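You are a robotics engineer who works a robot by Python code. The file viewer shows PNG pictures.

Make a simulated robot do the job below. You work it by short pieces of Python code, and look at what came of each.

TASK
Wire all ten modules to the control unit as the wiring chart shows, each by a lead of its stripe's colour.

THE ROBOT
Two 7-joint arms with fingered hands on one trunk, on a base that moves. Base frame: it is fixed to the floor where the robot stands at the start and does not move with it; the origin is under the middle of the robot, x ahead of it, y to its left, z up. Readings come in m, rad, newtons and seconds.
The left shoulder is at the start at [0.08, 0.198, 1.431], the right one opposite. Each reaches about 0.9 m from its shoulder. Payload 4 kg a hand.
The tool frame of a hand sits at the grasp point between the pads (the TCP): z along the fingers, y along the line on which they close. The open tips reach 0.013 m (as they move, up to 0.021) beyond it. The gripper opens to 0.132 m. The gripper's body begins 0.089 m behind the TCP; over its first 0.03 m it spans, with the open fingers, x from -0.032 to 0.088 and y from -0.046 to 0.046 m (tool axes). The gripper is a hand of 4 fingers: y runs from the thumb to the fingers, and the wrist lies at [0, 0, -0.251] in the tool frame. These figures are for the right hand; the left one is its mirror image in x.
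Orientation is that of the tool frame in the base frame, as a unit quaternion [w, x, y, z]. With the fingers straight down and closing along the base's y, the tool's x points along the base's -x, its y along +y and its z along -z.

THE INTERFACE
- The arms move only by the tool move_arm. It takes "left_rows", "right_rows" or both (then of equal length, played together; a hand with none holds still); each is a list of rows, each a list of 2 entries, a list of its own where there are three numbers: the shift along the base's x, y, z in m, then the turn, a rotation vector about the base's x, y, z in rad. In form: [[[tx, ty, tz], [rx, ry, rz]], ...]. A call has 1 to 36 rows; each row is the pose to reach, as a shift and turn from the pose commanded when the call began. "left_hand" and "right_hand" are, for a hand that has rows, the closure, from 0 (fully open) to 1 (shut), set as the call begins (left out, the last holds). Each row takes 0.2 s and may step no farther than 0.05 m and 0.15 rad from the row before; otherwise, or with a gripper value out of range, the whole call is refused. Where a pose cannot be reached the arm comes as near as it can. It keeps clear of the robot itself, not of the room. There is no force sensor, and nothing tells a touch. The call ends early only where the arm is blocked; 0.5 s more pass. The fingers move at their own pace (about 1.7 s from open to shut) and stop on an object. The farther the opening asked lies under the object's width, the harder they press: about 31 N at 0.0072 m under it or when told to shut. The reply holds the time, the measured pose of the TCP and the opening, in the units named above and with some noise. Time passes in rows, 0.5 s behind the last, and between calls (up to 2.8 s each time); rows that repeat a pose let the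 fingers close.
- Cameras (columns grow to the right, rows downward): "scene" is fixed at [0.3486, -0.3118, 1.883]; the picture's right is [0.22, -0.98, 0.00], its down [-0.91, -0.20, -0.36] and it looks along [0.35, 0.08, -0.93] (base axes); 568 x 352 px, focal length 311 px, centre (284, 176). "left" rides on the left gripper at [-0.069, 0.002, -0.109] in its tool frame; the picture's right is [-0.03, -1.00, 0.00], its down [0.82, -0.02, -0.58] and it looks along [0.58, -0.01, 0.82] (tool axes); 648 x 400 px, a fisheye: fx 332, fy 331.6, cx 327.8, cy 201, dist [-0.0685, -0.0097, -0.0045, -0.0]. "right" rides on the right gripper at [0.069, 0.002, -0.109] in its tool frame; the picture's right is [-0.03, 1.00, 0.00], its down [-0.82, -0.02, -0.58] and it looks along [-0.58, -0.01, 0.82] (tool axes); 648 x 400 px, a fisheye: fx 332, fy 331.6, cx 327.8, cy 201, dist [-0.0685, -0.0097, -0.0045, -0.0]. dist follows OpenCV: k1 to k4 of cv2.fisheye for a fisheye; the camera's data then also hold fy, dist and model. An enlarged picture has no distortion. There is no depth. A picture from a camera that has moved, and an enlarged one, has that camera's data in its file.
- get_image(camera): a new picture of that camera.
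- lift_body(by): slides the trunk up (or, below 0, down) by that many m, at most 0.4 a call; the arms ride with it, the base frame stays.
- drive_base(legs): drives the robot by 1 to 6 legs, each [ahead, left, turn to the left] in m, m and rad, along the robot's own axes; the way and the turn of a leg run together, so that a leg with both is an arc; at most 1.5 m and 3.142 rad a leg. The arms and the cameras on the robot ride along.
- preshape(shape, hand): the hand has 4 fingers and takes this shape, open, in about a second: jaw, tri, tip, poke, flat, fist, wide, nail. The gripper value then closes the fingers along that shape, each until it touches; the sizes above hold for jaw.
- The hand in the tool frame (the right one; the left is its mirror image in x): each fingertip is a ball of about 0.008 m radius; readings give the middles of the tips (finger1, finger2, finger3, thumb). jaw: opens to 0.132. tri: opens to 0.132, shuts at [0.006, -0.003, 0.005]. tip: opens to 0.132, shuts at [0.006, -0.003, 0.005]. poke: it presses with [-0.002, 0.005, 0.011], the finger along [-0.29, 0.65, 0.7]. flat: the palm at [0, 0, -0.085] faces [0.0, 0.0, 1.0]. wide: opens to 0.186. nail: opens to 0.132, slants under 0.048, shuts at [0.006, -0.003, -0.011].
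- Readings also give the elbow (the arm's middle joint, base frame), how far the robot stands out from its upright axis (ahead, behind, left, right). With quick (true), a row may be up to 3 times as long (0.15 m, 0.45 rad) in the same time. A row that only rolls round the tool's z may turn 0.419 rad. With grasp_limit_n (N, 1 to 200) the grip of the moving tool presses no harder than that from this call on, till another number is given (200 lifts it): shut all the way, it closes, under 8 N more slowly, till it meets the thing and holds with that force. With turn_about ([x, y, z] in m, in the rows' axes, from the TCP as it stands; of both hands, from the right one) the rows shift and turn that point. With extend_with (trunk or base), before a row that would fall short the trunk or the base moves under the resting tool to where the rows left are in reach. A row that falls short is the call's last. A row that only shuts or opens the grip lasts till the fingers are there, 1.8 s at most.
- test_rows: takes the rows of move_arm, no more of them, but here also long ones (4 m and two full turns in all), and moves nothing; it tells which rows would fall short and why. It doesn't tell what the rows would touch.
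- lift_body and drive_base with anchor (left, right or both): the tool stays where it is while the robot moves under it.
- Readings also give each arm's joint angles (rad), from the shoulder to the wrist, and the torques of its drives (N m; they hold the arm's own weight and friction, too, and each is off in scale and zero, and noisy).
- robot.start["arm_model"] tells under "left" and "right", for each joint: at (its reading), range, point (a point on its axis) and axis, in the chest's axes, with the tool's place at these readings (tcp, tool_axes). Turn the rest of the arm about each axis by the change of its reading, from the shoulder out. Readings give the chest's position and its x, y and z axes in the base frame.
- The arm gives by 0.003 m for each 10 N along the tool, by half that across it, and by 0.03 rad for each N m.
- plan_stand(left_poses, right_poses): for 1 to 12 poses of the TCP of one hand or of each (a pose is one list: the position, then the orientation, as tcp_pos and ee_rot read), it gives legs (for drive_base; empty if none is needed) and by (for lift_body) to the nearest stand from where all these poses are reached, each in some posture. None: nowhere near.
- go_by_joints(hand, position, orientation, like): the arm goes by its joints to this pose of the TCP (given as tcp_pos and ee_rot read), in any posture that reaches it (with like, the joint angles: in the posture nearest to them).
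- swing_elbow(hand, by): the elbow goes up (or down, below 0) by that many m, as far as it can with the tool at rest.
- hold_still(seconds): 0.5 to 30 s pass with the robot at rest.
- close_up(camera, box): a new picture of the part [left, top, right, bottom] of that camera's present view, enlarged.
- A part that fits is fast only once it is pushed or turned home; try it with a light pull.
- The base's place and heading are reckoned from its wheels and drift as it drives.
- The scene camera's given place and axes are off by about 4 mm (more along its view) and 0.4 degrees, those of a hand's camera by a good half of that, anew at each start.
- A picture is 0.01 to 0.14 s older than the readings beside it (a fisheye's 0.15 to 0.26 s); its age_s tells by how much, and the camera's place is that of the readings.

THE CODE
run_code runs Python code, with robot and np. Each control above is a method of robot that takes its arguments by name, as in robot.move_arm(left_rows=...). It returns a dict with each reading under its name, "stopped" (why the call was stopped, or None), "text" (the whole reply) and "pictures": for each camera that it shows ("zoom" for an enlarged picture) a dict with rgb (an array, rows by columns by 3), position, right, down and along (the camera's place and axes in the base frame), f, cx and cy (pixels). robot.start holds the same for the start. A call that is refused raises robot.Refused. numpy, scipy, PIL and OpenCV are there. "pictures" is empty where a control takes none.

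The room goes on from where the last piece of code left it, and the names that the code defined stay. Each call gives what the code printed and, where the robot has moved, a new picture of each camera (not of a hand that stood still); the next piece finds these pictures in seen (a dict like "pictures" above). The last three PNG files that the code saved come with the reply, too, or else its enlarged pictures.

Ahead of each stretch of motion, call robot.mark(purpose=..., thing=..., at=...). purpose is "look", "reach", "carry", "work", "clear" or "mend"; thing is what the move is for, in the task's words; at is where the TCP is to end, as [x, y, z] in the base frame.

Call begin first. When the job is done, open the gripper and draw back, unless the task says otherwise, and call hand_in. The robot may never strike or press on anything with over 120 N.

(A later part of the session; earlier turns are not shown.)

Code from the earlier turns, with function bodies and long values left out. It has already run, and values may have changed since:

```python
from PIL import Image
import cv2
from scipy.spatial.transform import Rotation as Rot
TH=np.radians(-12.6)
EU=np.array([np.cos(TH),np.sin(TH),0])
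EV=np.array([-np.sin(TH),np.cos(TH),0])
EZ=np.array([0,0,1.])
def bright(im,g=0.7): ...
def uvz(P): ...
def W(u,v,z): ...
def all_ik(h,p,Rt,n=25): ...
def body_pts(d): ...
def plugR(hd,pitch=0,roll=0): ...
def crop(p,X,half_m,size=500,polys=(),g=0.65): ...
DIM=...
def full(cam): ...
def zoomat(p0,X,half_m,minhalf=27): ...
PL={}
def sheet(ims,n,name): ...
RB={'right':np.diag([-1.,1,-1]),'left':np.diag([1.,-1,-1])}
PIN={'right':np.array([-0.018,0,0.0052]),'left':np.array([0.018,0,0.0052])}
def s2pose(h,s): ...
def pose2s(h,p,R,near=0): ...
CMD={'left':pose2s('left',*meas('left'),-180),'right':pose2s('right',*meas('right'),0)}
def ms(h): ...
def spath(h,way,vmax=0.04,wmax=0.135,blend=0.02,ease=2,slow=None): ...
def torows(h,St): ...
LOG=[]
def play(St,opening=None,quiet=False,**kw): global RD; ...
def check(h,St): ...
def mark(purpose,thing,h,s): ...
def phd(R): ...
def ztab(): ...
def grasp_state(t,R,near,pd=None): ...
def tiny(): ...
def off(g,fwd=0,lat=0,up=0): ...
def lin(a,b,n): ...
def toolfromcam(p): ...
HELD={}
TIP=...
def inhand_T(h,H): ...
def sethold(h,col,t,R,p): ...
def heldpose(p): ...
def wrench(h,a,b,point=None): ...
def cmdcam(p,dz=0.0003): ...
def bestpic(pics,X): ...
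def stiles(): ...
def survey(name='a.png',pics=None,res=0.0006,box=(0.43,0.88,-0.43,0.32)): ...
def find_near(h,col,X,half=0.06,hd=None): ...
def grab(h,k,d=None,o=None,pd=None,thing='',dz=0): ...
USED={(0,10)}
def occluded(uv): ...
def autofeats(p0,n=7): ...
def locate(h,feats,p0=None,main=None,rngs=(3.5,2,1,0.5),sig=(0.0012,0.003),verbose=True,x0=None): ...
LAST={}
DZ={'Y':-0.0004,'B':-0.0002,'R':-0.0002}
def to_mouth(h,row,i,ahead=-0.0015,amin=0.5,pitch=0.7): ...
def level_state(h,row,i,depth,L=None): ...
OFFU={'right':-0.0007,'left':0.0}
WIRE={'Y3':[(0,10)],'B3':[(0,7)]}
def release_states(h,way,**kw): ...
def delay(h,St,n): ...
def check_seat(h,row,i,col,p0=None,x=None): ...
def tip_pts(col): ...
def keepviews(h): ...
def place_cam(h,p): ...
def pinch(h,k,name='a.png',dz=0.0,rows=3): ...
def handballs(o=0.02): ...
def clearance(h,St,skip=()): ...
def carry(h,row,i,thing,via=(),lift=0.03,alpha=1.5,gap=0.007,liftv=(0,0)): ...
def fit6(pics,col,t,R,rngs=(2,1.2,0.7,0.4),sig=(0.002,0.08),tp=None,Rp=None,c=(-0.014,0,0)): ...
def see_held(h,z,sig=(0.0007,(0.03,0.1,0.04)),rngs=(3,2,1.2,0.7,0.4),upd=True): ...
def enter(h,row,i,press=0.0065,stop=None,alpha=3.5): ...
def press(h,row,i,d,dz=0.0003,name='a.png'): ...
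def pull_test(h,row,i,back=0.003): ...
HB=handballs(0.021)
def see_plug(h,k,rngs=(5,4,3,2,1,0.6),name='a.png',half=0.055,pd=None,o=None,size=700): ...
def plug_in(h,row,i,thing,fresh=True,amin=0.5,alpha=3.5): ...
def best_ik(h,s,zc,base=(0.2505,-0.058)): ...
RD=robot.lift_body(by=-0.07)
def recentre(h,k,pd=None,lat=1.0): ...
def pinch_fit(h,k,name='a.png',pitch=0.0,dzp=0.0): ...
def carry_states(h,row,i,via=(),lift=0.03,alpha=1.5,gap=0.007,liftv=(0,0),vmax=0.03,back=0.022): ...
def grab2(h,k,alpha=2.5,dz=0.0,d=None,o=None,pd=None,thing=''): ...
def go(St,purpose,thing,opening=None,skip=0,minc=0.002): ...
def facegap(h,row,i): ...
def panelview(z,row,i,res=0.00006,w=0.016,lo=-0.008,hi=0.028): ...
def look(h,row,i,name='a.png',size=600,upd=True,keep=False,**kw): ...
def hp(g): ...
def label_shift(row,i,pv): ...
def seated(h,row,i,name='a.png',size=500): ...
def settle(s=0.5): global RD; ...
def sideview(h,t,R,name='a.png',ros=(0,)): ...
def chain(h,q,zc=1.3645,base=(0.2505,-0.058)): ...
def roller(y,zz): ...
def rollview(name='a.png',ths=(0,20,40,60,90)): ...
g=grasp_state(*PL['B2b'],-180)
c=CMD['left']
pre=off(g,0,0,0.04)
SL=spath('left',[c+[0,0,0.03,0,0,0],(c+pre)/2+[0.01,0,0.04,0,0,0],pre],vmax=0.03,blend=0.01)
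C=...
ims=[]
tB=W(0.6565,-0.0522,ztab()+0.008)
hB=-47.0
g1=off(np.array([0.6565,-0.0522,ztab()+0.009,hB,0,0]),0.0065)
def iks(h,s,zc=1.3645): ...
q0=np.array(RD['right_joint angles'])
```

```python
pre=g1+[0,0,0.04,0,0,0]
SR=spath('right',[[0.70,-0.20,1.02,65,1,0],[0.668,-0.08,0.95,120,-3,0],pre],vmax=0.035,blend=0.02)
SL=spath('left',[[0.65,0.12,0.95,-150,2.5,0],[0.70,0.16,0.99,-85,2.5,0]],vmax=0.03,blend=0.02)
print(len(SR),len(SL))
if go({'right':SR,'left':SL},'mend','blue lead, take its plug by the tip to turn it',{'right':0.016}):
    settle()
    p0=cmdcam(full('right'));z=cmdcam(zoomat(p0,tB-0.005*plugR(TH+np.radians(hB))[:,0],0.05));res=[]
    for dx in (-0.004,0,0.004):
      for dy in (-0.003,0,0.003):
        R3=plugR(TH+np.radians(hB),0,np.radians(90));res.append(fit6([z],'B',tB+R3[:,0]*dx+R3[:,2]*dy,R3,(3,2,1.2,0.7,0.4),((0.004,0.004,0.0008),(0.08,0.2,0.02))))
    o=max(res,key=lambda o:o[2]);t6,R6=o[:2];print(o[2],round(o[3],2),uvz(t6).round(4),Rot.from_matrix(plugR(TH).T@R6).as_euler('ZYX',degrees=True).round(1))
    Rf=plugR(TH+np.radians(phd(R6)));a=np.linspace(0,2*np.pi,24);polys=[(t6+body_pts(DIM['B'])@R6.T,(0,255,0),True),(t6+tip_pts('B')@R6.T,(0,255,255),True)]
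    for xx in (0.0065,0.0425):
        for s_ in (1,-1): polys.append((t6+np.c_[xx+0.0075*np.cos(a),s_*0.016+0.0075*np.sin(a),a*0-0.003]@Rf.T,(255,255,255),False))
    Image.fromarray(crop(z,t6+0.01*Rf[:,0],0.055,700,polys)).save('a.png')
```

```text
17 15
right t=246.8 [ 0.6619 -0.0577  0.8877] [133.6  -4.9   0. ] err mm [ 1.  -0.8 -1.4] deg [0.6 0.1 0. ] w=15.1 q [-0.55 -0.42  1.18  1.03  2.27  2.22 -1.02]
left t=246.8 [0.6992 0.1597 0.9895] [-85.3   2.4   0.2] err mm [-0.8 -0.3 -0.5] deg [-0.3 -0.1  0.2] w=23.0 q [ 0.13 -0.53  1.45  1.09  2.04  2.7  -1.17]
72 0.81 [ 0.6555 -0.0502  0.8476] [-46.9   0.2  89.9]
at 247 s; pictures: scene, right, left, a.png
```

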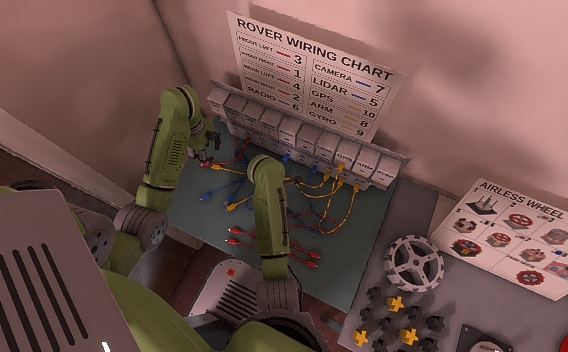

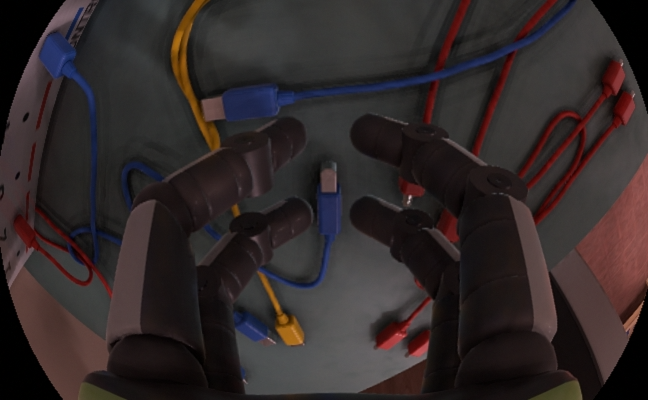

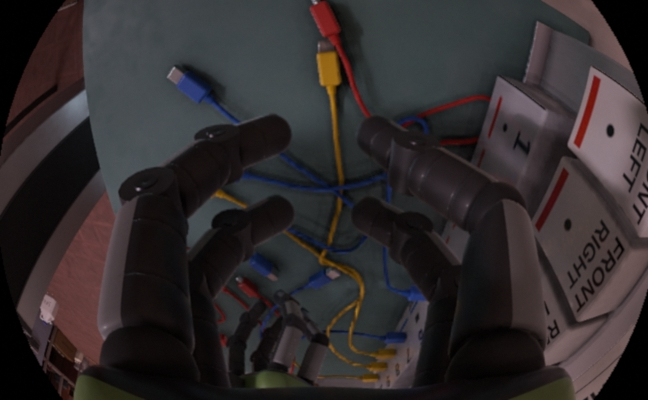

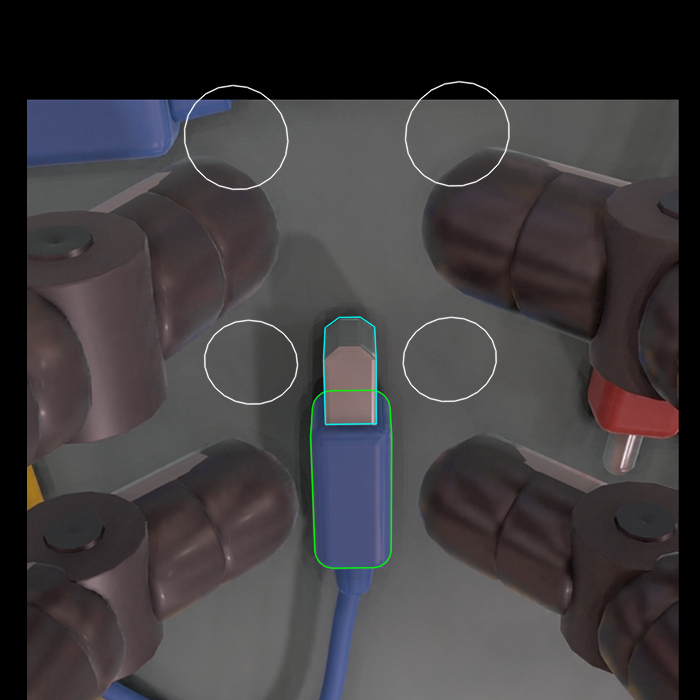

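```python
E=[pose2s('right',np.array(l['right_tcp_pos']),Rot.from_quat(np.roll(l['right_ee_rot'],-1)).as_matrix(),133)-CMD['right'] for l in LOG[-2:]]+[pose2s('right',*toolfromcam(full('right')),133)-CMD['right'] for _ in range(3)]
E=np.array(E);print((E*[1000,1000,1000,1,1,1]).round(1))
d=E.mean(0)-np.array([-0.0008,0.0015,0.0001,0.15,-0.1,-0.1]);d[:2]*=0.8;d[3:]*=0.7;print(d)
shift=d[:3].copy();CMD['right']=CMD['right']+d
t6=t6+W(*shift)
P6=uvz(t6);g1=off(np.array([P6[0],P6[1],ztab()+0.0092,phd(R6),0,0]),0.0062);g1[3]=phd(R6)+180+d[3];g1[4]=-5;print(g1)
mark('mend','blue lead, take its plug by the tip to turn it','right',g1)
b=LOG[-1]
play({'right':spath('right',[g1+[0,0,0.016,0,0,0],g1],vmax=0.016,blend=0.005,ease=0,slow=(0.012,0.005))},quiet=True);print(wrench('right',b,LOG[-1])[0].round(1))
play({'right':[g1]*3},{'right':0.0005});settle();print(RD['right_fingertips'],wrench('right',b,LOG[-1])[0].round(1))
p0=cmdcam(full('right'));z=cmdcam(zoomat(p0,t6-0.008*R6[:,0],0.04))
o=fit6([z],'B',t6,R6,(3,2,1.2,0.7,0.4),((0.003,0.003,0.001),(0.08,0.1,0.05)));print(o[2],round(o[3],2));sethold('right','B',o[0],o[1],z)
def heldinfo(h):
    H=HELD[h];B=RB[h];Rh=B.T@H['R'];th=B.T@(H['t']-PIN[h]);print('pinch in plug frame',(-Rh.T@th*1000).round(1),'plug axis in hand',Rh[:,0].round(2),'plug up',Rh[:,2].round(2))
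heldinfo('right')
Image.fromarray(crop(z,o[0]-0.008*o[1][:,0],0.035,600,[(o[0]+body_pts(DIM['B'])@o[1].T,(0,255,0),True),(o[0]+tip_pts('B')@o[1].T,(0,255,255),True)])).save('a.png')
```

```text
[[ 1.  -0.8 -1.4  0.6  0.1  0. ]
 [ 1.  -0.8 -1.4  0.6  0.1  0. ]
 [ 2.1 -1.9 -0.3  0.7  0.3  0. ]
 [ 2.1 -1.9 -0.3  0.7  0.3  0. ]
 [ 2.1 -1.9 -0.3  0.7  0.3  0. ]]
[ 0.002  -0.0023 -0.0008  0.3503  0.215   0.0918]
[  0.6617  -0.057    0.8493 133.4915  -5.       0.    ]
[ 0.4  0.5 -1.1]
right t=250.2 [ 0.6611 -0.0561  0.8497] [133.6  -5.1  -0.1] err mm [-0.6  1.   0.5] deg [ 0.1 -0.1 -0.1] w=1.0 q [-0.56 -0.38  1.06  1.04  2.35  2.08 -0.92]
[[0.0176, 0.0042, 0.0035], [-0.0176, 0.0094, 0.0052], [-0.0177, -0.008, 0.0043], [0.018, -0.0049, 0.0033]] [-0.   0.1 -0.2]
61 0.33
pinch in plug frame [ 8.5  3.3 -0.7] plug axis in hand [-1.    0.01 -0.1 ] plug up [0.   1.   0.01]
at 251 s; pictures: scene, right, a.png
```

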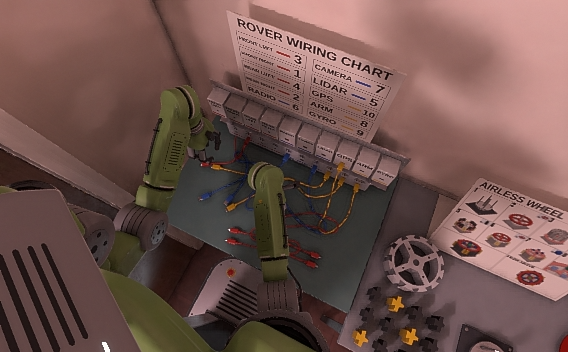

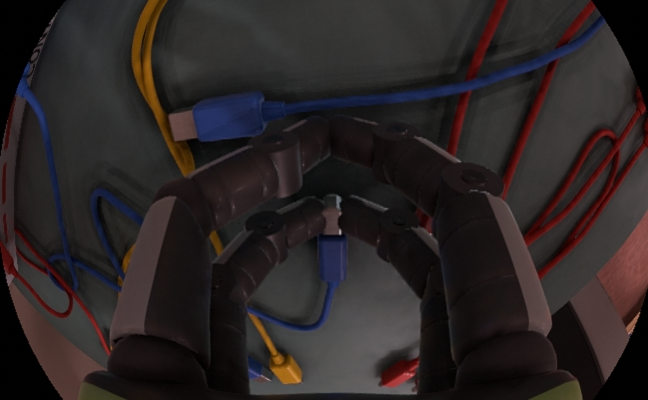

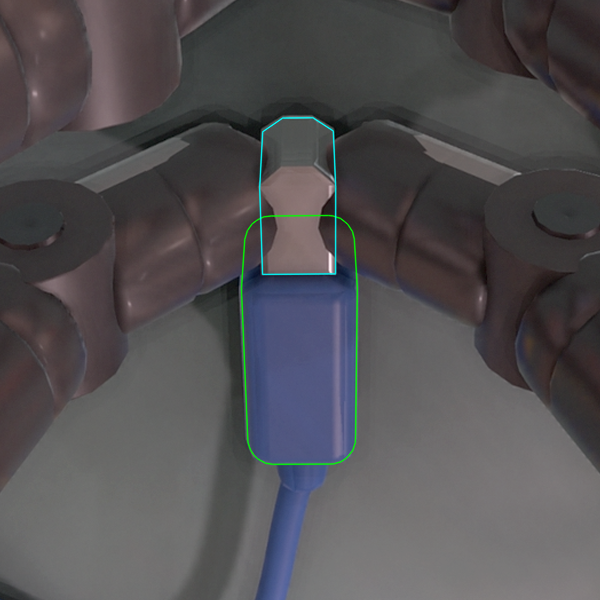

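```python
c=CMD['right'];HO=np.array([0.715,-0.065,0.955,100,0,-90.])
SR=spath('right',[c+[0,0,0.022,0,0,-8],[0.685,-0.058,0.92,118,-2,-48],HO],vmax=0.02,wmax=0.13,blend=0.01);print(len(SR))
def see_any(h,cam=None,name='a.png',sig=((0.002,)*3,(0.06,0.1,0.25)),yaws=(0,-15,15,-30,30,-50,50,-70,70),half=0.045):
    p0=full(h);t,R=heldpose(p0);pin=W(*ms(h)[:3]);z=zoomat(p0,pin,half);H=HELD[h];c=H['R'].T@(PIN[h]-H['t']);res=[]
    for y in yaws:
        R1=R@Rot.from_rotvec([0,0,np.radians(y)]).as_matrix();res.append(fit6([z],H['col'],t+R@c-R1@c,R1,(3,2,1.2,0.7,0.4),sig,c=c))
    o=max(res,key=lambda o:o[2]);print('n',o[2],round(o[3],2),'face',uvz(o[0]).round(4),'ypr',Rot.from_matrix(plugR(TH).T@o[1]).as_euler('ZYX',degrees=True).round(1))
    if o[2]>35: sethold(h,H['col'],o[0],o[1],z);heldinfo(h)
    Image.fromarray(crop(z,pin,half,600,[(o[0]+body_pts(DIM['B'])@o[1].T,(0,255,0),True),(o[0]+tip_pts('B')@o[1].T,(0,255,255),True)])).save(name);return o
if go({'right':SR},'mend','blue lead, turn its plug flat for the other hand'):
    settle();print(RD['right_fingertips']);o=see_any('right')
    zz=zoomat(full('left'),W(*HO[:3])+0.015*EV,0.06)
    if zz is not None: Image.fromarray(bright(zz['rgb'])).save('b.png')
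```

```text
15
right t=254.0 [ 0.7144 -0.0632  0.956 ] [ 99.8  -0.2 -90.1] err mm [-0.6  1.8  1. ] deg [-0.2 -0.2 -0.1] w=1.1 q [-0.79 -0.47  0.04  1.81  1.12  0.74  1.69]
[[0.0176, 0.0042, 0.0035], [-0.0176, 0.0094, 0.0052], [-0.0177, -0.008, 0.0043], [0.018, -0.0049, 0.0033]]
n 68 0.29 face [ 0.7145 -0.0552  0.9553] ypr [-79.5  -0.7 178.8]
pinch in plug frame [ 9.6  2.2 -0.9] plug axis in hand [-1.   -0.01 -0.01] plug up [-0.01  1.    0.02]
at 255 s; pictures: scene, right, a.png, b.png
```

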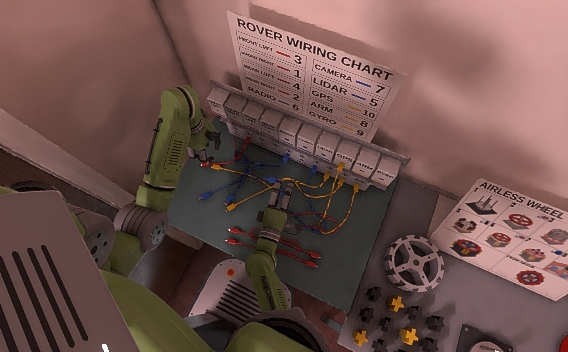

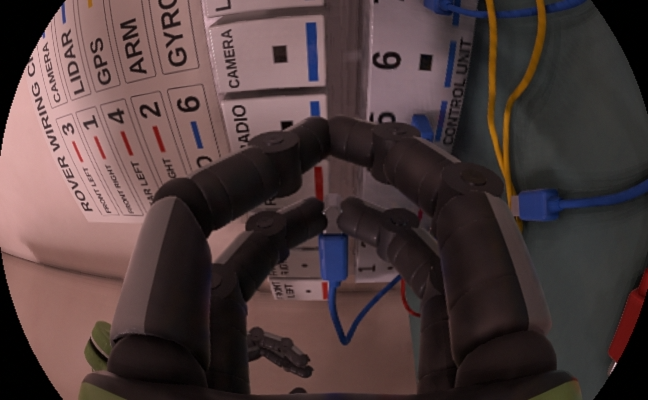

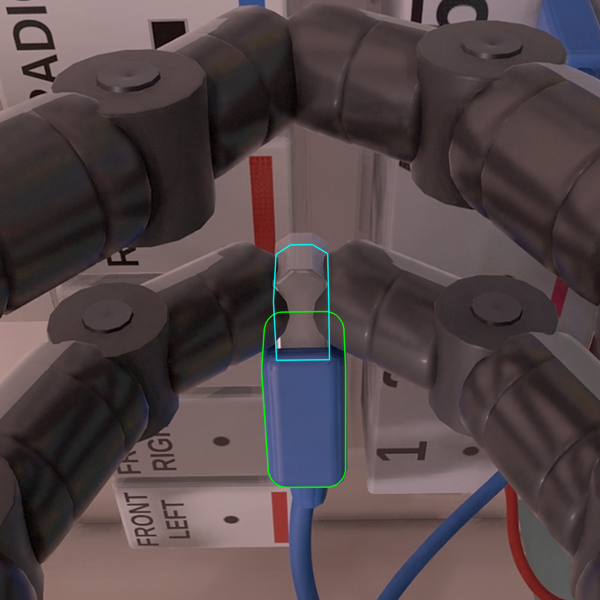

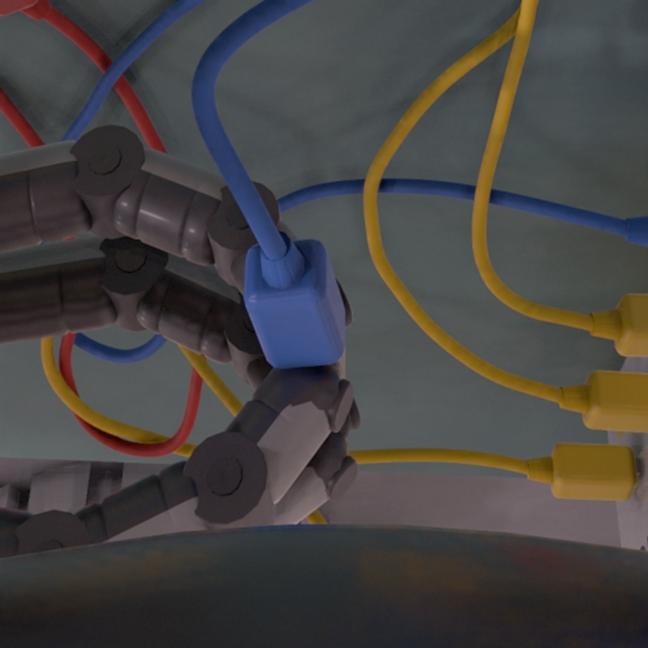

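```python
def spheres(s,close=0.0):
    P=HB[:,:3].copy();w=np.clip(1-P[:32,2]/0.11,0,1);P[:32,1]-=np.sign(P[:32,1])*close*w
    P=np.r_[P,[[-0.018,0,0.256]]];r=np.r_[HB[:,3],0.055]
    return W(*s[:3])+P@plugR(TH+np.radians(s[3]),np.radians(s[4]),np.radians(s[5])).T,r
def handgap(sl,sr,cl=0.0,cr=0.0):
    A,ra=spheres(sl,cl);B,rb=spheres(sr,cr);D=np.linalg.norm(A[:,None]-B[None],axis=2)-ra[:,None]-rb[None];k=np.unravel_index(D.argmin(),D.shape);return round(float(D.min()),4),k
tP=o[0]+0.0012*o[1][:,0];hP=phd(o[1]);PP=uvz(tP)
g2=off(np.array([PP[0],PP[1],PP[2]+0.0025,hP,5,0]),-0.0205);pre=off(g2,-0.006,0,0.04);print(g2)
print(handgap(g2,CMD['right'],0,0.009),handgap(pre,CMD['right'],0,0.009),handgap(g2+[0,0,0.02,0,0,0],CMD['right'],0,0.009))
SL=spath('left',[off(g2,-0.06,0,0.05),pre],vmax=0.03,blend=0.015);print(check('left',np.r_[SL,[g2]]).split('\n')[0])
if go({'left':SL},'mend','blue lead, take its plug over from the other hand',minc=0.005):
    settle();p0=cmdcam(full('left'));z=cmdcam(zoomat(p0,tP-0.02*o[1][:,0],0.05));Rn=plugR(TH+np.radians(hP));res=[]
    for dx in (-0.003,0,0.003):
      for dy in (-0.003,0,0.003): res.append(fit6([z],'B',tP+Rn[:,0]*dx+Rn[:,1]*dy,Rn,(3,2,1.2,0.7,0.4),((0.004,0.004,0.0015),(0.04,0.04,0.06))))
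    o2=max(res,key=lambda o:o[2]);print(o2[2],round(o2[3],2),uvz(o2[0]).round(4),uvz(o2[0]-tP).round(4),Rot.from_matrix(plugR(TH).T@o2[1]).as_euler('ZYX',degrees=True).round(1))
    Image.fromarray(crop(z,tP-0.02*o[1][:,0],0.05,700,[(o2[0]+body_pts(DIM['B'])@o2[1].T,(0,255,0),True)])).save('a.png')
```

```text
[  0.7109  -0.0363   0.9578 -79.4757   5.       0.    ]
(0.0101, (np.int64(11), np.int64(11))) (0.0198, (np.int64(8), np.int64(11))) (0.01, (np.int64(10), np.int64(11)))
every row is in reach
left t=257.3 [ 0.71   -0.0304  0.9974] [-79.5   4.7   0.1] err mm [ 0.1 -0.1 -0.4] deg [-0.  -0.3  0.1] w=23.0 q [-0.35 -0.38  1.38  1.02  2.15  2.61 -0.51]
90 0.21 [ 0.7129 -0.059   0.9559] [-0.0018 -0.0026  0.0005] [-75.4   0.3  -0.1]
at 258 s; pictures: scene, left, a.png
```

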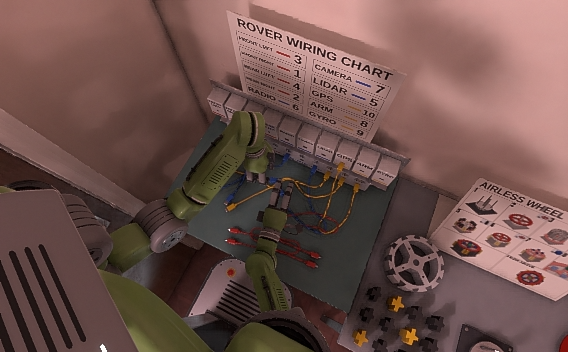

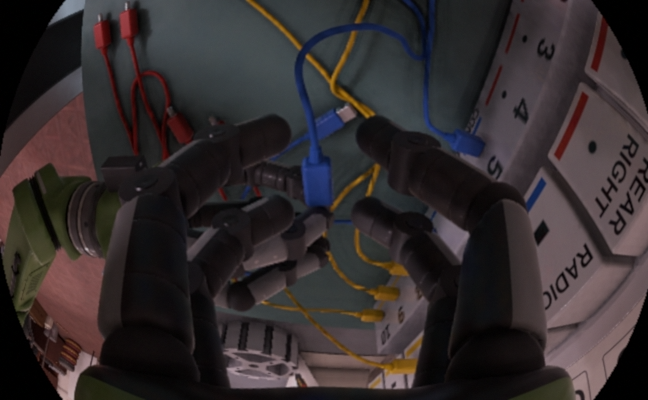

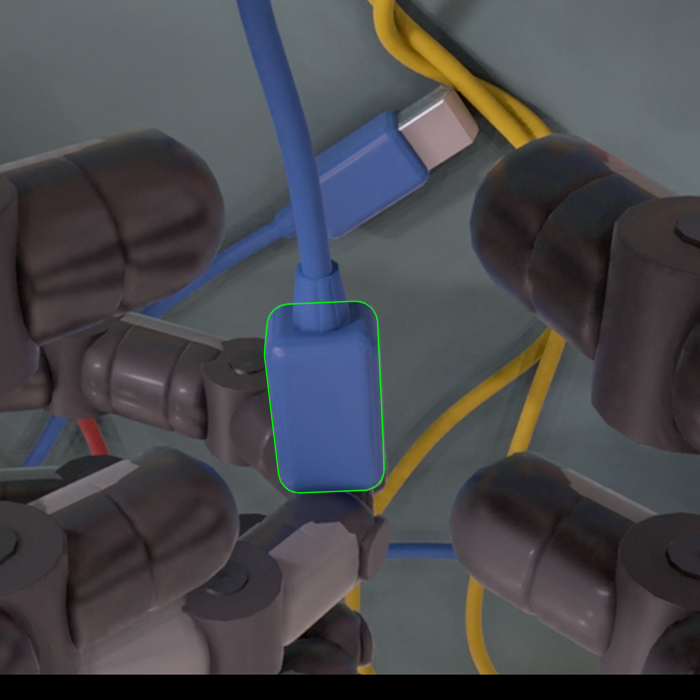

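```python
PP=uvz(o2[0]);g2=off(np.array([PP[0],PP[1],PP[2]+0.0022,phd(o2[1]),5,0]),-0.0200);print(g2,handgap(g2,CMD['right'],0,0.009),handgap(g2,CMD['right'],0.006,0.0))
b=LOG[-1];mark('mend','blue lead, take its plug over from the other hand','left',g2)
if play({'left':spath('left',[off(g2,-0.001,0,0.018),g2],vmax=0.014,blend=0.005,ease=0,slow=(0.012,0.005))},quiet=True):
    play({'left':[g2]*3},{'left':DIM['B']['W']-0.0075});settle();print(RD['left_fingertips'],wrench('left',b,LOG[-1])[0].round(1))
    p0=full('left');z=zoomat(p0,o2[0]-0.012*o2[1][:,0],0.034)
    o3=fit6([z],'B',o2[0],o2[1],(4,3,2,1.2,0.7,0.4),((0.003,0.003,0.002),(0.04,0.06,0.06)));sethold('left','B',o3[0],o3[1],z);print(o3[2],inhand_T('left',HELD['left']));heldinfo('left')
    Image.fromarray(crop(z,o3[0]-0.012*o3[1][:,0],0.034,600,[(o3[0]+body_pts(DIM['B'])@o3[1].T,(0,255,0),True)])).save('a.png')
```

```text
[  0.7078  -0.0397   0.9581 -75.3745   5.       0.    ] (0.0039, (np.int64(11), np.int64(12))) (0.0044, (np.int64(12), np.int64(12)))
left t=260.8 [ 0.7079 -0.039   0.9584] [-75.5   4.7  -0.2] err mm [0.1 0.7 0.3] deg [-0.2 -0.3 -0.2] w=10.8 q [-0.37 -0.34  1.19  1.12  2.24  2.49 -0.32]
[[-0.0177, 0.0085, 0.0027], [0.0176, 0.0129, 0.0052], [0.0184, -0.0137, 0.0041], [-0.0178, -0.0075, 0.0026]] [-1.4  0.7  1. ]
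62 [20.17 -0.13 -3.98  0.7  -6.07 -0.59]
pinch in plug frame [-20.5   0.4   1.8] plug axis in hand [ 0.99  0.01 -0.11] plug up [0.11 0.01 0.99]
at 261 s; pictures: scene, left, a.png
```

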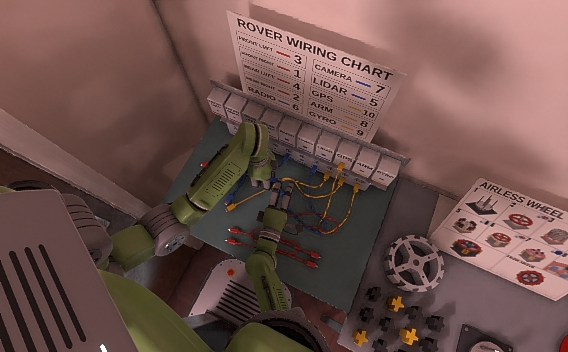

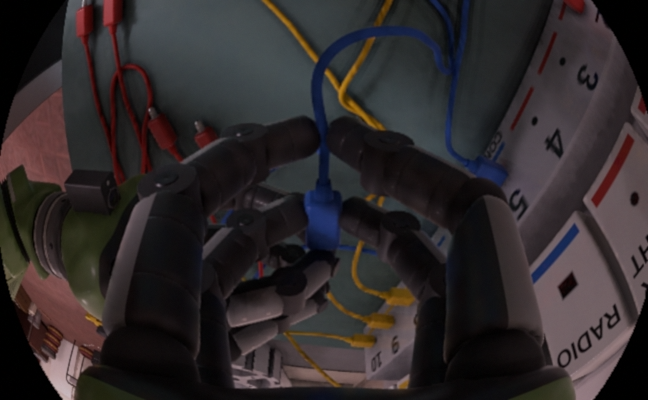

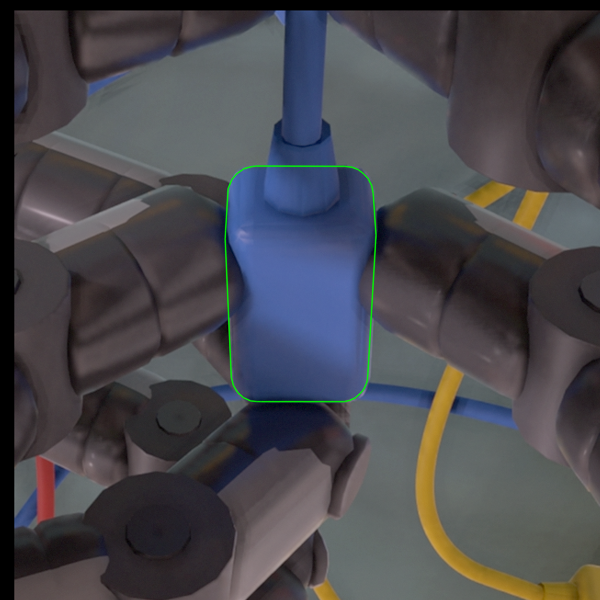

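```python
c=CMD['right']
SR=np.r_[[c,c],spath('right',[c+[-0.004,-0.03,0,0,0,0],[0.675,-0.14,0.985,90,0,-70],[0.65,-0.26,1.0,65,1,-20],[0.65,-0.36,0.97,47,2.5,0]],vmax=0.03,blend=0.015)]
SL=carry_states('left',0,6,via=[[0.74,-0.06,0.935,-35,6,0]],lift=0.0,gap=0.004,alpha=0.7)
SL=delay('left',SL,10)
n=max(len(SL),len(SR));print(len(SL),len(SR),[handgap(SL[min(k,len(SL)-1)],SR[min(k,len(SR)-1)],0.006,0)[0] for k in range(n)])
if go({'left':SL,'right':SR},'carry','blue lead to port 6',{'right':0.0235}):
    settle();look('left',0,6,'a.png')
```

```text
end [ 0.8045 -0.0853  0.8867 -0.5671  6.7626  0.6791] rows 14 clearance (0.0047, (0, 7), 13, 10) every row is in reach

24 19 [0.0044, 0.0044, 0.0156, 0.0353, 0.0473, 0.0617, 0.0768, 0.0925, 0.1083, 0.1237, 0.1331, 0.1413, 0.1498, 0.1546, 0.1633, 0.1802, 0.2025, 0.2203, 0.2264, 0.2189, 0.2116, 0.2153, 0.2164, 0.2175]
left t=268.3 [ 0.804  -0.0856  0.8858] [-0.6  6.5  0.9] err mm [-0.5 -0.3 -1. ] deg [ 0.  -0.3  0.2] w=9.9 q [-0.5   0.2   0.54  1.06  2.36  2.1   1.33]
right t=268.3 [ 0.649  -0.3599  0.9698] [47.   2.4 -0.1] err mm [-1.   0.1 -0.2] deg [ 0.  -0.1 -0.1] w=24.4 q [ 0.4  -0.62  1.24  1.42  2.    2.73 -0.82]
locate [ 1.2  0.3 -0.1] +- [0.52 0.36 0.44] [ 0.9 -0.5 -1. ] h0.6:17/0.1 s0.2:26/0.1 h0.1:24/0.2
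held [20.08 -0.27 -3.67  1.12 -3.79 -0.52] n 55 res 0.34
tip: ahead -5.44 left 0.06 up -0.12 | front face: ahead -18.43 left -0.05 up -0.72 | yaw 0.5 pitch 2.7 roll 0.3
hand-CMD [-0.8  0.1 -0.9  0.1 -0.3  0.3]
at 269 s; pictures: scene, right, left, a.png
```

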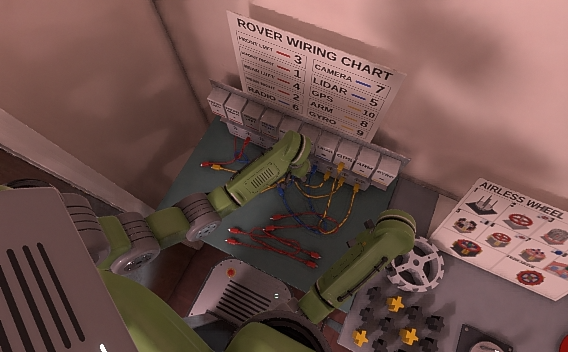

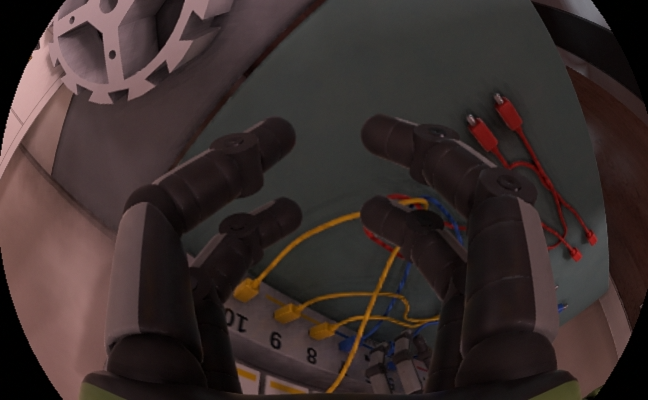

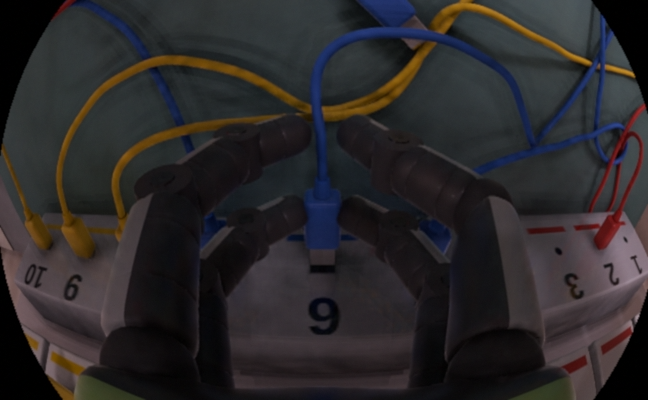

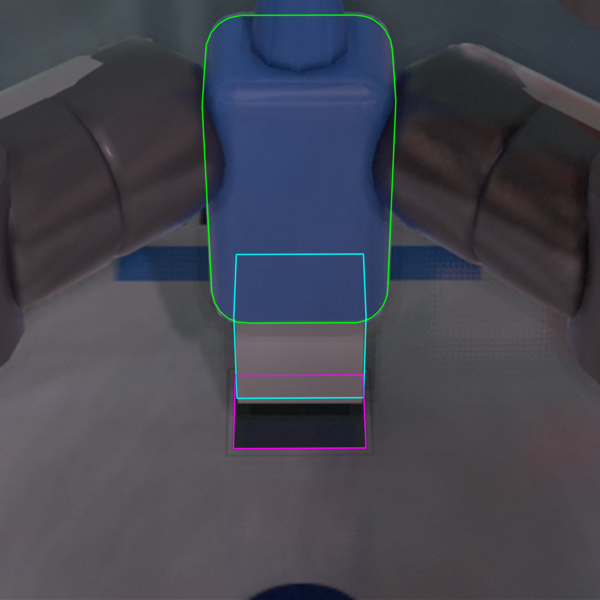

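```python
def plug_in2(h,row,i,thing,amin=0.5,alpha=3.5,pressd=0.0075,stage=0,keeproll=False):
    col=HELD[h]['col'];ims=[];Lt=TIP[col]['L'];tol={'B':0.0006,'Y':0.0008,'R':0.0010}[col]
    def bad(msg):
        print(msg);ims.append(cv2.resize(LAST[h]['im'],(450,450)));sheet(ims,len(ims),'a.png');return False
    a=LAST[h]['a'];mark('work',thing,h,CMD[h]+[Lt-a[0],0,0,0,0,0])
    if stage==0:
        for it in range(3):
            L=LAST[h];a,e=L['a'],L['e']
            if HELD[h]['n']<38 or abs(a[1])>0.008 or abs(a[2])>0.012: return bad('CHECK look')
            ok=abs(a[1])<tol+0.0004 and abs(a[2]-DZ[col])<0.0015 and a[0]>-0.0075 and abs(e[0])<2.2 and (abs(e[1])<4 or (it>0 and abs(e[1])<9)) and (col=='R' or abs(e[2])<2)
            if ok: break
            if it==2: return bad('CHECK mouth')
            if not to_mouth(h,row,i,ahead=-0.003,amin=amin): return False
            settle();look(h,row,i,name=None,size=450)
        ims.append(cv2.resize(L['im'],(450,450)));c=CMD[h].copy();base=LOG[-1]
        s1=c+[0.0032-a[0],-a[1],DZ[col]-a[2],0,0,0];s0=s1.copy();s0[0]=c[0]+max(0,-a[0]-0.0018)
        if not play({h:[s0]+lin(s0,s1,3)},quiet=True): return False
        settle();F_=wrench(h,base,LOG[-1])[0];print('mouth force',F_.round(1));a,f,e=look(h,row,i,name=None,size=450);LAST[h]['base']=base
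        ims.append(LAST[h]['im'])
        if HELD[h]['n']<38 or (a[0]<0.0014 and F_[0]>2.0) or abs(a[1])>0.0013 or abs(a[2])>0.0022 or F_[0]>4.5: return bad('NOT IN THE MOUTH')
    L=LAST[h];base=L['base'];L['cmd']=CMD[h].copy();c=CMD[h].copy()
    s2=level_state(h,row,i,0.0062);s3=level_state(h,row,i,Lt+pressd);s3[4]=max(s3[4],alpha);s3[2]+=0.0004
    if not play({h:lin(c,s2,int(max(2,np.ceil(abs(s2[2]-c[2])/0.0018))))+lin(s2,s3,int(np.ceil((s3[0]-s2[0])/0.003)))},quiet=True): return False
    F_=wrench(h,base,LOG[-1])[0];print('push force',F_.round(1))
    g=seated(h,row,i,name=None,size=450)
    if HELD[h]['n']<38 or g<-0.0016: return bad('ODD FIT')
    if 0.0011<g<0.005 or F_[0]<8.5:
        g=press(h,row,i,float(np.clip(g+0.0008,0.0018,0.003)),name=None)
        if HELD[h]['n']<38: return bad('ODD FIT')
    if g>0.0011: return bad('NOT HOME')
    ims.append(cv2.resize(LAST[h]['im'],(450,450)))
    L=LAST[h];lag=CMD[h][0]-L['tp'][0]+OFFU[h];g0=g
    play({h:lin(CMD[h],CMD[h]+[-(lag+0.003),0,0,0,0,0],3)},quiet=True);settle();F_=wrench(h,base,LOG[-1])[0]
    g=seated(h,row,i,name=None,size=450);print('pull force',F_.round(1))
    if HELD[h]['n']<38 or g>0.0013 or g<-0.0016: return bad('CAME LOOSE?')
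    ims.append(LAST[h]['im']);sheet(ims[-3:],3,'a.png');USED.add((row,i));print('SEATED',row,i);return True
if plug_in2('left',0,6,'blue lead, plug into port 6'): WIRE['B1']=[(0,6)]
```

```text
mouth force [ 1.  -0.1  0.9]
locate [ 1.3  0.5 -0.2] +- [0.51 0.35 0.43] [ 0.9 -0.7  0.3] h0.6:18/0.2 s0.2:27/0.1 h0.1:24/0.2
held [20.13 -0.4  -3.98  0.73 -4.22 -0.67] n 61 res 0.50
tip: ahead 2.55 left 0.04 up -0.84 | front face: ahead -10.44 left 0.03 up -1.31 | yaw 0.1 pitch 2.1 roll 0.2
hand-CMD [-1.5  0.3 -1.   0.  -0.5  0.3]
push force [12.   0.5  0.9]
locate [ 0.6  0.6 -1.2] +- [0.57 0.45 0.38] [ 1.   0.  -0.3] s1.4:25/0.2 h1.4:24/0.2 s0.2:26/0.1 h0.1:24/0.1
held [18.97 -0.31 -5.28  0.95 -7.23 -0.79] n 64 res 0.40
tip: ahead 13.61 left -0.05 up -1.37 | front face: ahead 0.61 left -0.13 up -1.07 | yaw 0.4 pitch -1.3 roll 0.0
hand-CMD [-7.5  0.  -1.5  0.1 -0.9  0.2]
label shift left 0.0 up 0.1 match 0.98
gap mm 0.50 (raw 0.40)
locate [ 0.4  0.4 -0.3] +- [0.57 0.45 0.38] [1.2 0.2 0.1] s1.4:24/0.1 h1.4:24/0.2 s0.2:26/0.1 h0.1:24/0.1
held [19.49 -0.69 -5.5   0.73 -8.46 -1.07] n 66 res 0.52
tip: ahead 12.95 left -0.21 up -1.00 | front face: ahead -0.04 left -0.24 up -0.55 | yaw 0.1 pitch -2.0 roll -0.2
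hand-CMD [ 0.8  0.3 -1.   0.  -0.3  0.3]
label shift left -0.1 up -0.1 match 0.97
gap mm 0.47 (raw 0.57)
pull force [-3.4 -0.1  1.2]
SEATED 0 6
at 274 s; pictures: scene, left, a.png
```

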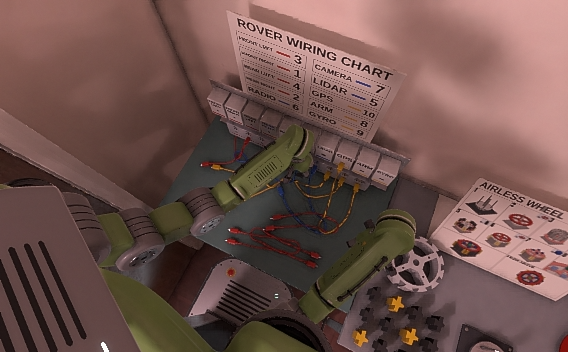

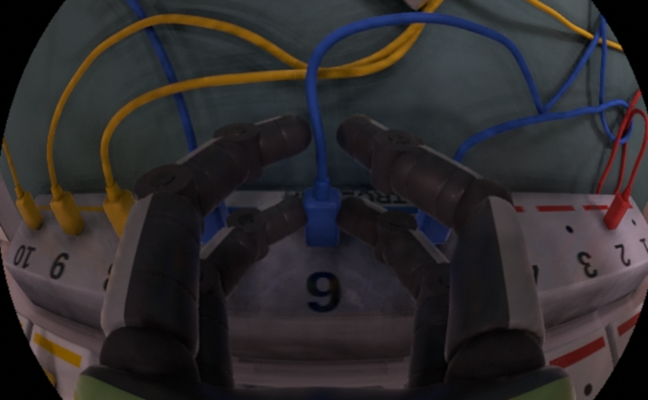

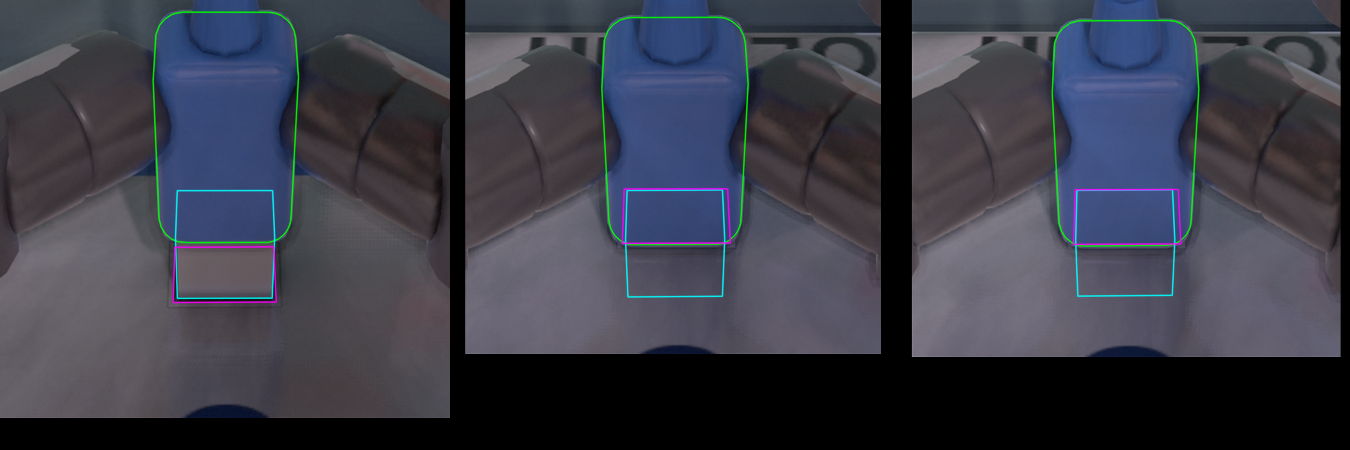

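```python
def gaps(SL,SR):
    n=max(len(SL),len(SR));return min(handgap(SL[min(k,len(SL)-1)],SR[min(k,len(SR)-1)])[0] for k in range(n))
g=grasp_state(*PL['B2b'],-190);pre=off(g,0,0,0.04)
SL=release_states('left',[np.array([0.72,0.0,0.95,-70,2.5,0]),off(g,-0.01,0,0.07),pre],vmax=0.035)
gr=grasp_state(*PL['B3b'],47);SR=delay('right',spath('right',[[0.665,-0.2,0.985,47,2.5,0],off(gr,-0.015,0,0.07),off(gr,0,0,0.04)],vmax=0.03,blend=0.02),16)
print(len(SL),len(SR),gaps(SL,SR),g,gr)
if gaps(SL,SR)>0.03 and go({'left':SL,'right':SR},'reach','blue leads: plug for LIDAR (left hand), plug for CAMERA (right hand)',{'left':0.0235},skip=4):
    settle();see_plug('left','B2b',name='a.png',size=600);see_plug('right','B3b',name='b.png',size=600)
```

```text
31 29 0.0488 [   0.6225    0.0868    0.8501 -196.089     2.5       0.    ] [ 0.7137 -0.066   0.8501 46.8722  2.5     0.    ]
NOT RUN left left hand would fall short: row 28, 29, 30, 31 (row 28: joint 6, 7 at its end (1 is at the shoulder); short by 0.001 m and 0.541 rad; another posture of the arm reaches the last pose; with extend_with the robot looks for a place from which the rows are in reach)
left fingertips at the last pose, as now bent (base frame): [[0.663, -0.058, 0.889], [0.632, -0.04, 0.889], [0.619, -0.063, 0.889], [0.652, -0.08, 0.889]] (0.0353, (0, 6), 0, 8)
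at 274 s; pictures: scene
```

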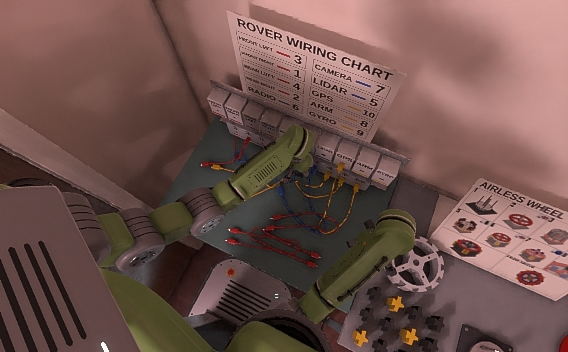

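```python
print(RD['left_joint angles'])
for way in ([[0.72,0.0,0.93,-80,2.5,0],off(g,-0.03,0,0.05),pre],[[0.72,0.02,0.93,-100,2.5,0],pre+[0.03,0,0.01,10,0,0],pre],[[0.70,0.02,0.93,-70,2.5,0],pre+[0,0,0.01,40,0,0],pre],[[0.72,0.02,0.93,-100,0,0],pre+[0.03,0,0.01,10,-6,0],pre+[0,0,0,0,-4,0]]):
    SL=release_states('left',[np.array(w,float) for w in way],vmax=0.035);print(len(SL),check('left',np.r_[SL,[g]]).split('\n')[0][:150])
for m,q in [x for x in iks('left',pre,1.371) if x[1][5]>0]: print(round(m,2),q.round(2))
```

```text
[-0.48, 0.269, 0.504, 1.004, 2.375, 2.07, 1.333]
31 left hand would fall short: row 28, 29, 30, 31, 32 (row 28: joint 6, 7 at its end (1 is at the shoulder); short by 0.001 m and 0.541 rad; another post
30 left hand would fall short: row 28, 29, 30, 31 (row 28: joint 6, 7 at its end (1 is at the shoulder); short by 0.002 m and 0.454 rad; another posture 
30 left hand would fall short: row 28, 29, 30, 31 (row 28: joint 6, 7 at its end (1 is at the shoulder); short by 0.002 m and 0.471 rad; another posture 
30 left hand would fall short: row 28, 29, 30, 31 (row 28: joint 6, 7 at its end (1 is at the shoulder); short by 0.002 m and 0.454 rad; another posture 
0.03 [-0.19 -0.21  0.39  1.82  1.87  2.84 -2.93]
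0.1 [-0.19 -0.26  0.5   1.76  1.93  2.77 -2.87]
0.16 [-0.19 -0.32  0.6   1.69  1.99  2.7  -2.81]
0.23 [-0.19 -0.38  0.71  1.61  2.04  2.63 -2.75]
0.29 [-0.19 -0.44  0.81  1.54  2.1   2.57 -2.7 ]
0.35 [-0.19 -0.49  0.92  1.46  2.15  2.5  -2.65]
0.4 [-0.19 -0.55  1.02  1.38  2.2   2.44 -2.6 ]
0.45 [-0.19 -0.61  1.13  1.3   2.25  2.37 -2.55]
0.42 [-0.19 -0.66  1.24  1.21  2.29  2.3  -2.5 ]
0.32 [-0.19 -0.72  1.34  1.12  2.34  2.24 -2.46]
0.21 [-0.19 -0.77  1.45  1.02  2.38  2.17 -2.42]
0.11 [-0.19 -0.82  1.55  0.92  2.42  2.1  -2.38]
at 274 s; pictures: scene
```

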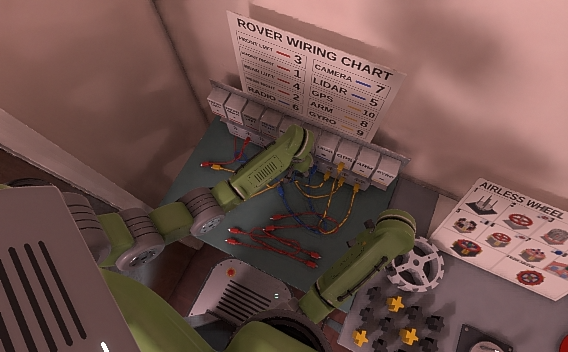

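```python
cands=[]
for mid,nl in (([0.63,0.06,0.905,-120,2.5,0],14),([0.62,0.085,0.895,-100,2.5,0],14),([0.62,0.085,0.93,-130,2.5,0],12),([0.60,0.06,0.90,-140,2.5,0],10),([0.62,0.085,0.96,-90,2.5,0],15)):
    S1=release_states('left',[np.array(mid,float)],vmax=0.035,ease=1);SL=np.r_[S1,lin(S1[-1],pre,nl)]
    print(mid,len(SL),check('left',np.r_[SL,[g]]).split('\n')[0][:130]);cands.append(SL)
```

```text
[0.63, 0.06, 0.905, -120, 2.5, 0] 34 left hand would fall short: row 32, 33, 34, 35 (row 32: joint 6, 7 at its end (1 is at the shoulder); short by 0.001 m and 0.506 r
[0.62, 0.085, 0.895, -100, 2.5, 0] 31 left hand would fall short: row 29, 30, 31, 32 (row 29: joint 6, 7 at its end (1 is at the shoulder); short by 0.003 m and 0.541 r
[0.62, 0.085, 0.93, -130, 2.5, 0] 33 left hand would fall short: row 31, 32, 33, 34 (row 31: joint 6, 7 at its end (1 is at the shoulder); short by 0.001 m and 0.506 r
[0.6, 0.06, 0.9, -140, 2.5, 0] 32 left hand would fall short: row 30, 31, 32, 33 (row 30: joint 6, 7 at its end (1 is at the shoulder); short by 0.001 m and 0.524 r
[0.62, 0.085, 0.96, -90, 2.5, 0] 31 left hand would fall short: row 29, 30, 31, 32 (row 29: joint 6, 7 at its end (1 is at the shoulder); short by 0.001 m and 0.559 r
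at 274 s; pictures: scene
```

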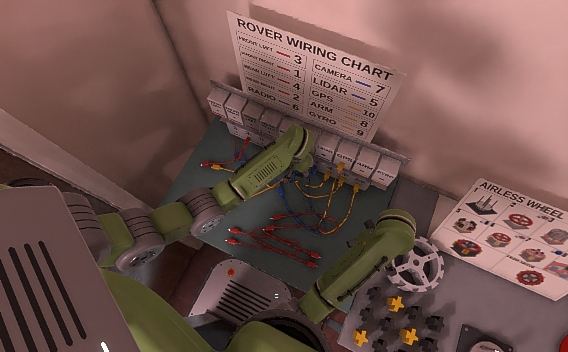

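```python
if 'torows0' not in globals(): torows0=torows
def torows(h,St):
    rows=torows0(h,St);prev=np.zeros(3)
    for r in rows:
        v=np.array(r[1],float);n=np.linalg.norm(v)
        if n>1e-6:
            alt=v/n*(n-2*np.pi)
            if np.linalg.norm(alt-prev)<np.linalg.norm(v-prev): v=alt
        r[1]=[float(x) for x in v];prev=v
    return rows
SL=release_states('left',[np.array([0.72,0.0,0.945,-70,2.5,0]),off(g,-0.01,0,0.06),pre],vmax=0.035)
print(len(SL),check('left',np.r_[SL,[g]]).split('\n')[0][:130])
if gaps(SL,SR)>0.03 and go({'left':SL,'right':SR},'reach','blue leads: plug for LIDAR (left hand), plug for CAMERA (right hand)',{'left':0.0235},skip=4):
    settle();see_plug('left','B2b',name='a.png',size=600);see_plug('right','B3b',name='b.png',size=600)
```

```text
31 every row is in reach
NOT RUN right right hand would fall short: row 27, 28, 29 (row 27: the arm would meet the other arm; short by 0.024 m and 0.0 rad; no clear posture reaches the last pose from here; it does with the base 0.1 m ahead and 0.0 to the left; it does with the tool turned by [0.262, -0.052, 0.0] rad about the base axes; with extend_with the robot looks for a place from which the rows are in reach)
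right fingertips at the last pose, as now bent (base frame): [[0.64, -0.224, 0.89], [0.67, -0.203, 0.891], [0.692, -0.236, 0.891], [0.662, -0.256, 0.89]] (0.0584, (0, 6), 24, 10)
at 274 s; pictures: scene
```

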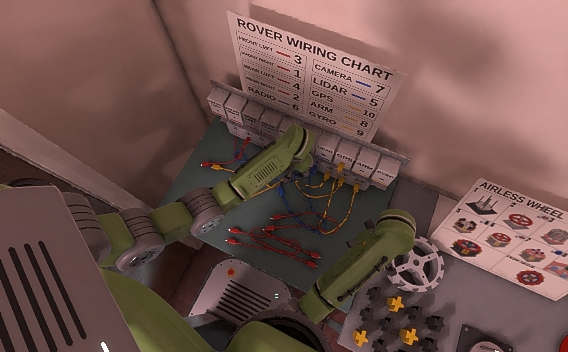

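```python
def check2(St):
    St={h:np.atleast_2d(s) for h,s in St.items()};n=max(len(s) for s in St.values())
    St={h:np.r_[s,np.repeat(s[-1:],n-len(s),0)] for h,s in St.items()};ix=np.unique(np.linspace(0,n-1,min(36,n)).astype(int))
    return robot.test_rows(**{h+'_rows':torows(h,s[ix]) for h,s in St.items()})['text']
def go(St,purpose,thing,opening=None,skip=0,minc=0.002,ming=0.02):
    tx=check2(St)
    if 'fall short' in tx or 'every row' not in tx: print('NOT RUN',tx);return False
    for h,S in St.items():
        cl=clearance(h,S[skip:]) if len(S)>skip else (1,)
        if cl[0]<minc: print('NOT RUN',h,cl);return False
    gp=gaps(St.get('left',[CMD['left']]),St.get('right',[CMD['right']]))
    if gp<ming: print('NOT RUN, hands near',gp);return False
    h=list(St)[0];mark(purpose,thing,h,St[h][-1]);return play(St,opening)
if go({'left':SL,'right':SR},'reach','blue leads: plug for LIDAR (left hand), plug for CAMERA (right hand)',{'left':0.0235},skip=4):
    settle();see_plug('left','B2b',name='a.png',size=600);see_plug('right','B3b',name='b.png',size=600)
```

```text
left t=281.9 [0.6223 0.0862 0.8895] [-196.4    2.3    0.2] err mm [-0.1 -0.6 -0.5] deg [-0.3 -0.2  0.2] w=23.8 q [-0.19 -0.78  1.44  1.08  2.36  2.2  -2.44]
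right t=281.9 [ 0.7135 -0.0655  0.8906] [46.9  2.1 -0.2] err mm [-0.2  0.5  0.5] deg [ 0.1 -0.4 -0.2] w=24.4 q [-0.44 -0.04  0.5   1.51  2.17  2.5   0.21]
B2b left [0.6042 0.0875] hd 169.3 moved [ 1.  -4.8] n 90 res 0.05 | free dz -0.3 ypr [0.  1.1 0.1] 90
B3b right [ 0.7283 -0.0526] hd 46.7 moved [ 1.  -1.3] n 89 res 0.07 | free dz -1.0 ypr [-0.1  0.7 -1.7] 91
at 282 s; pictures: scene, right, left, a.png, b.png
```

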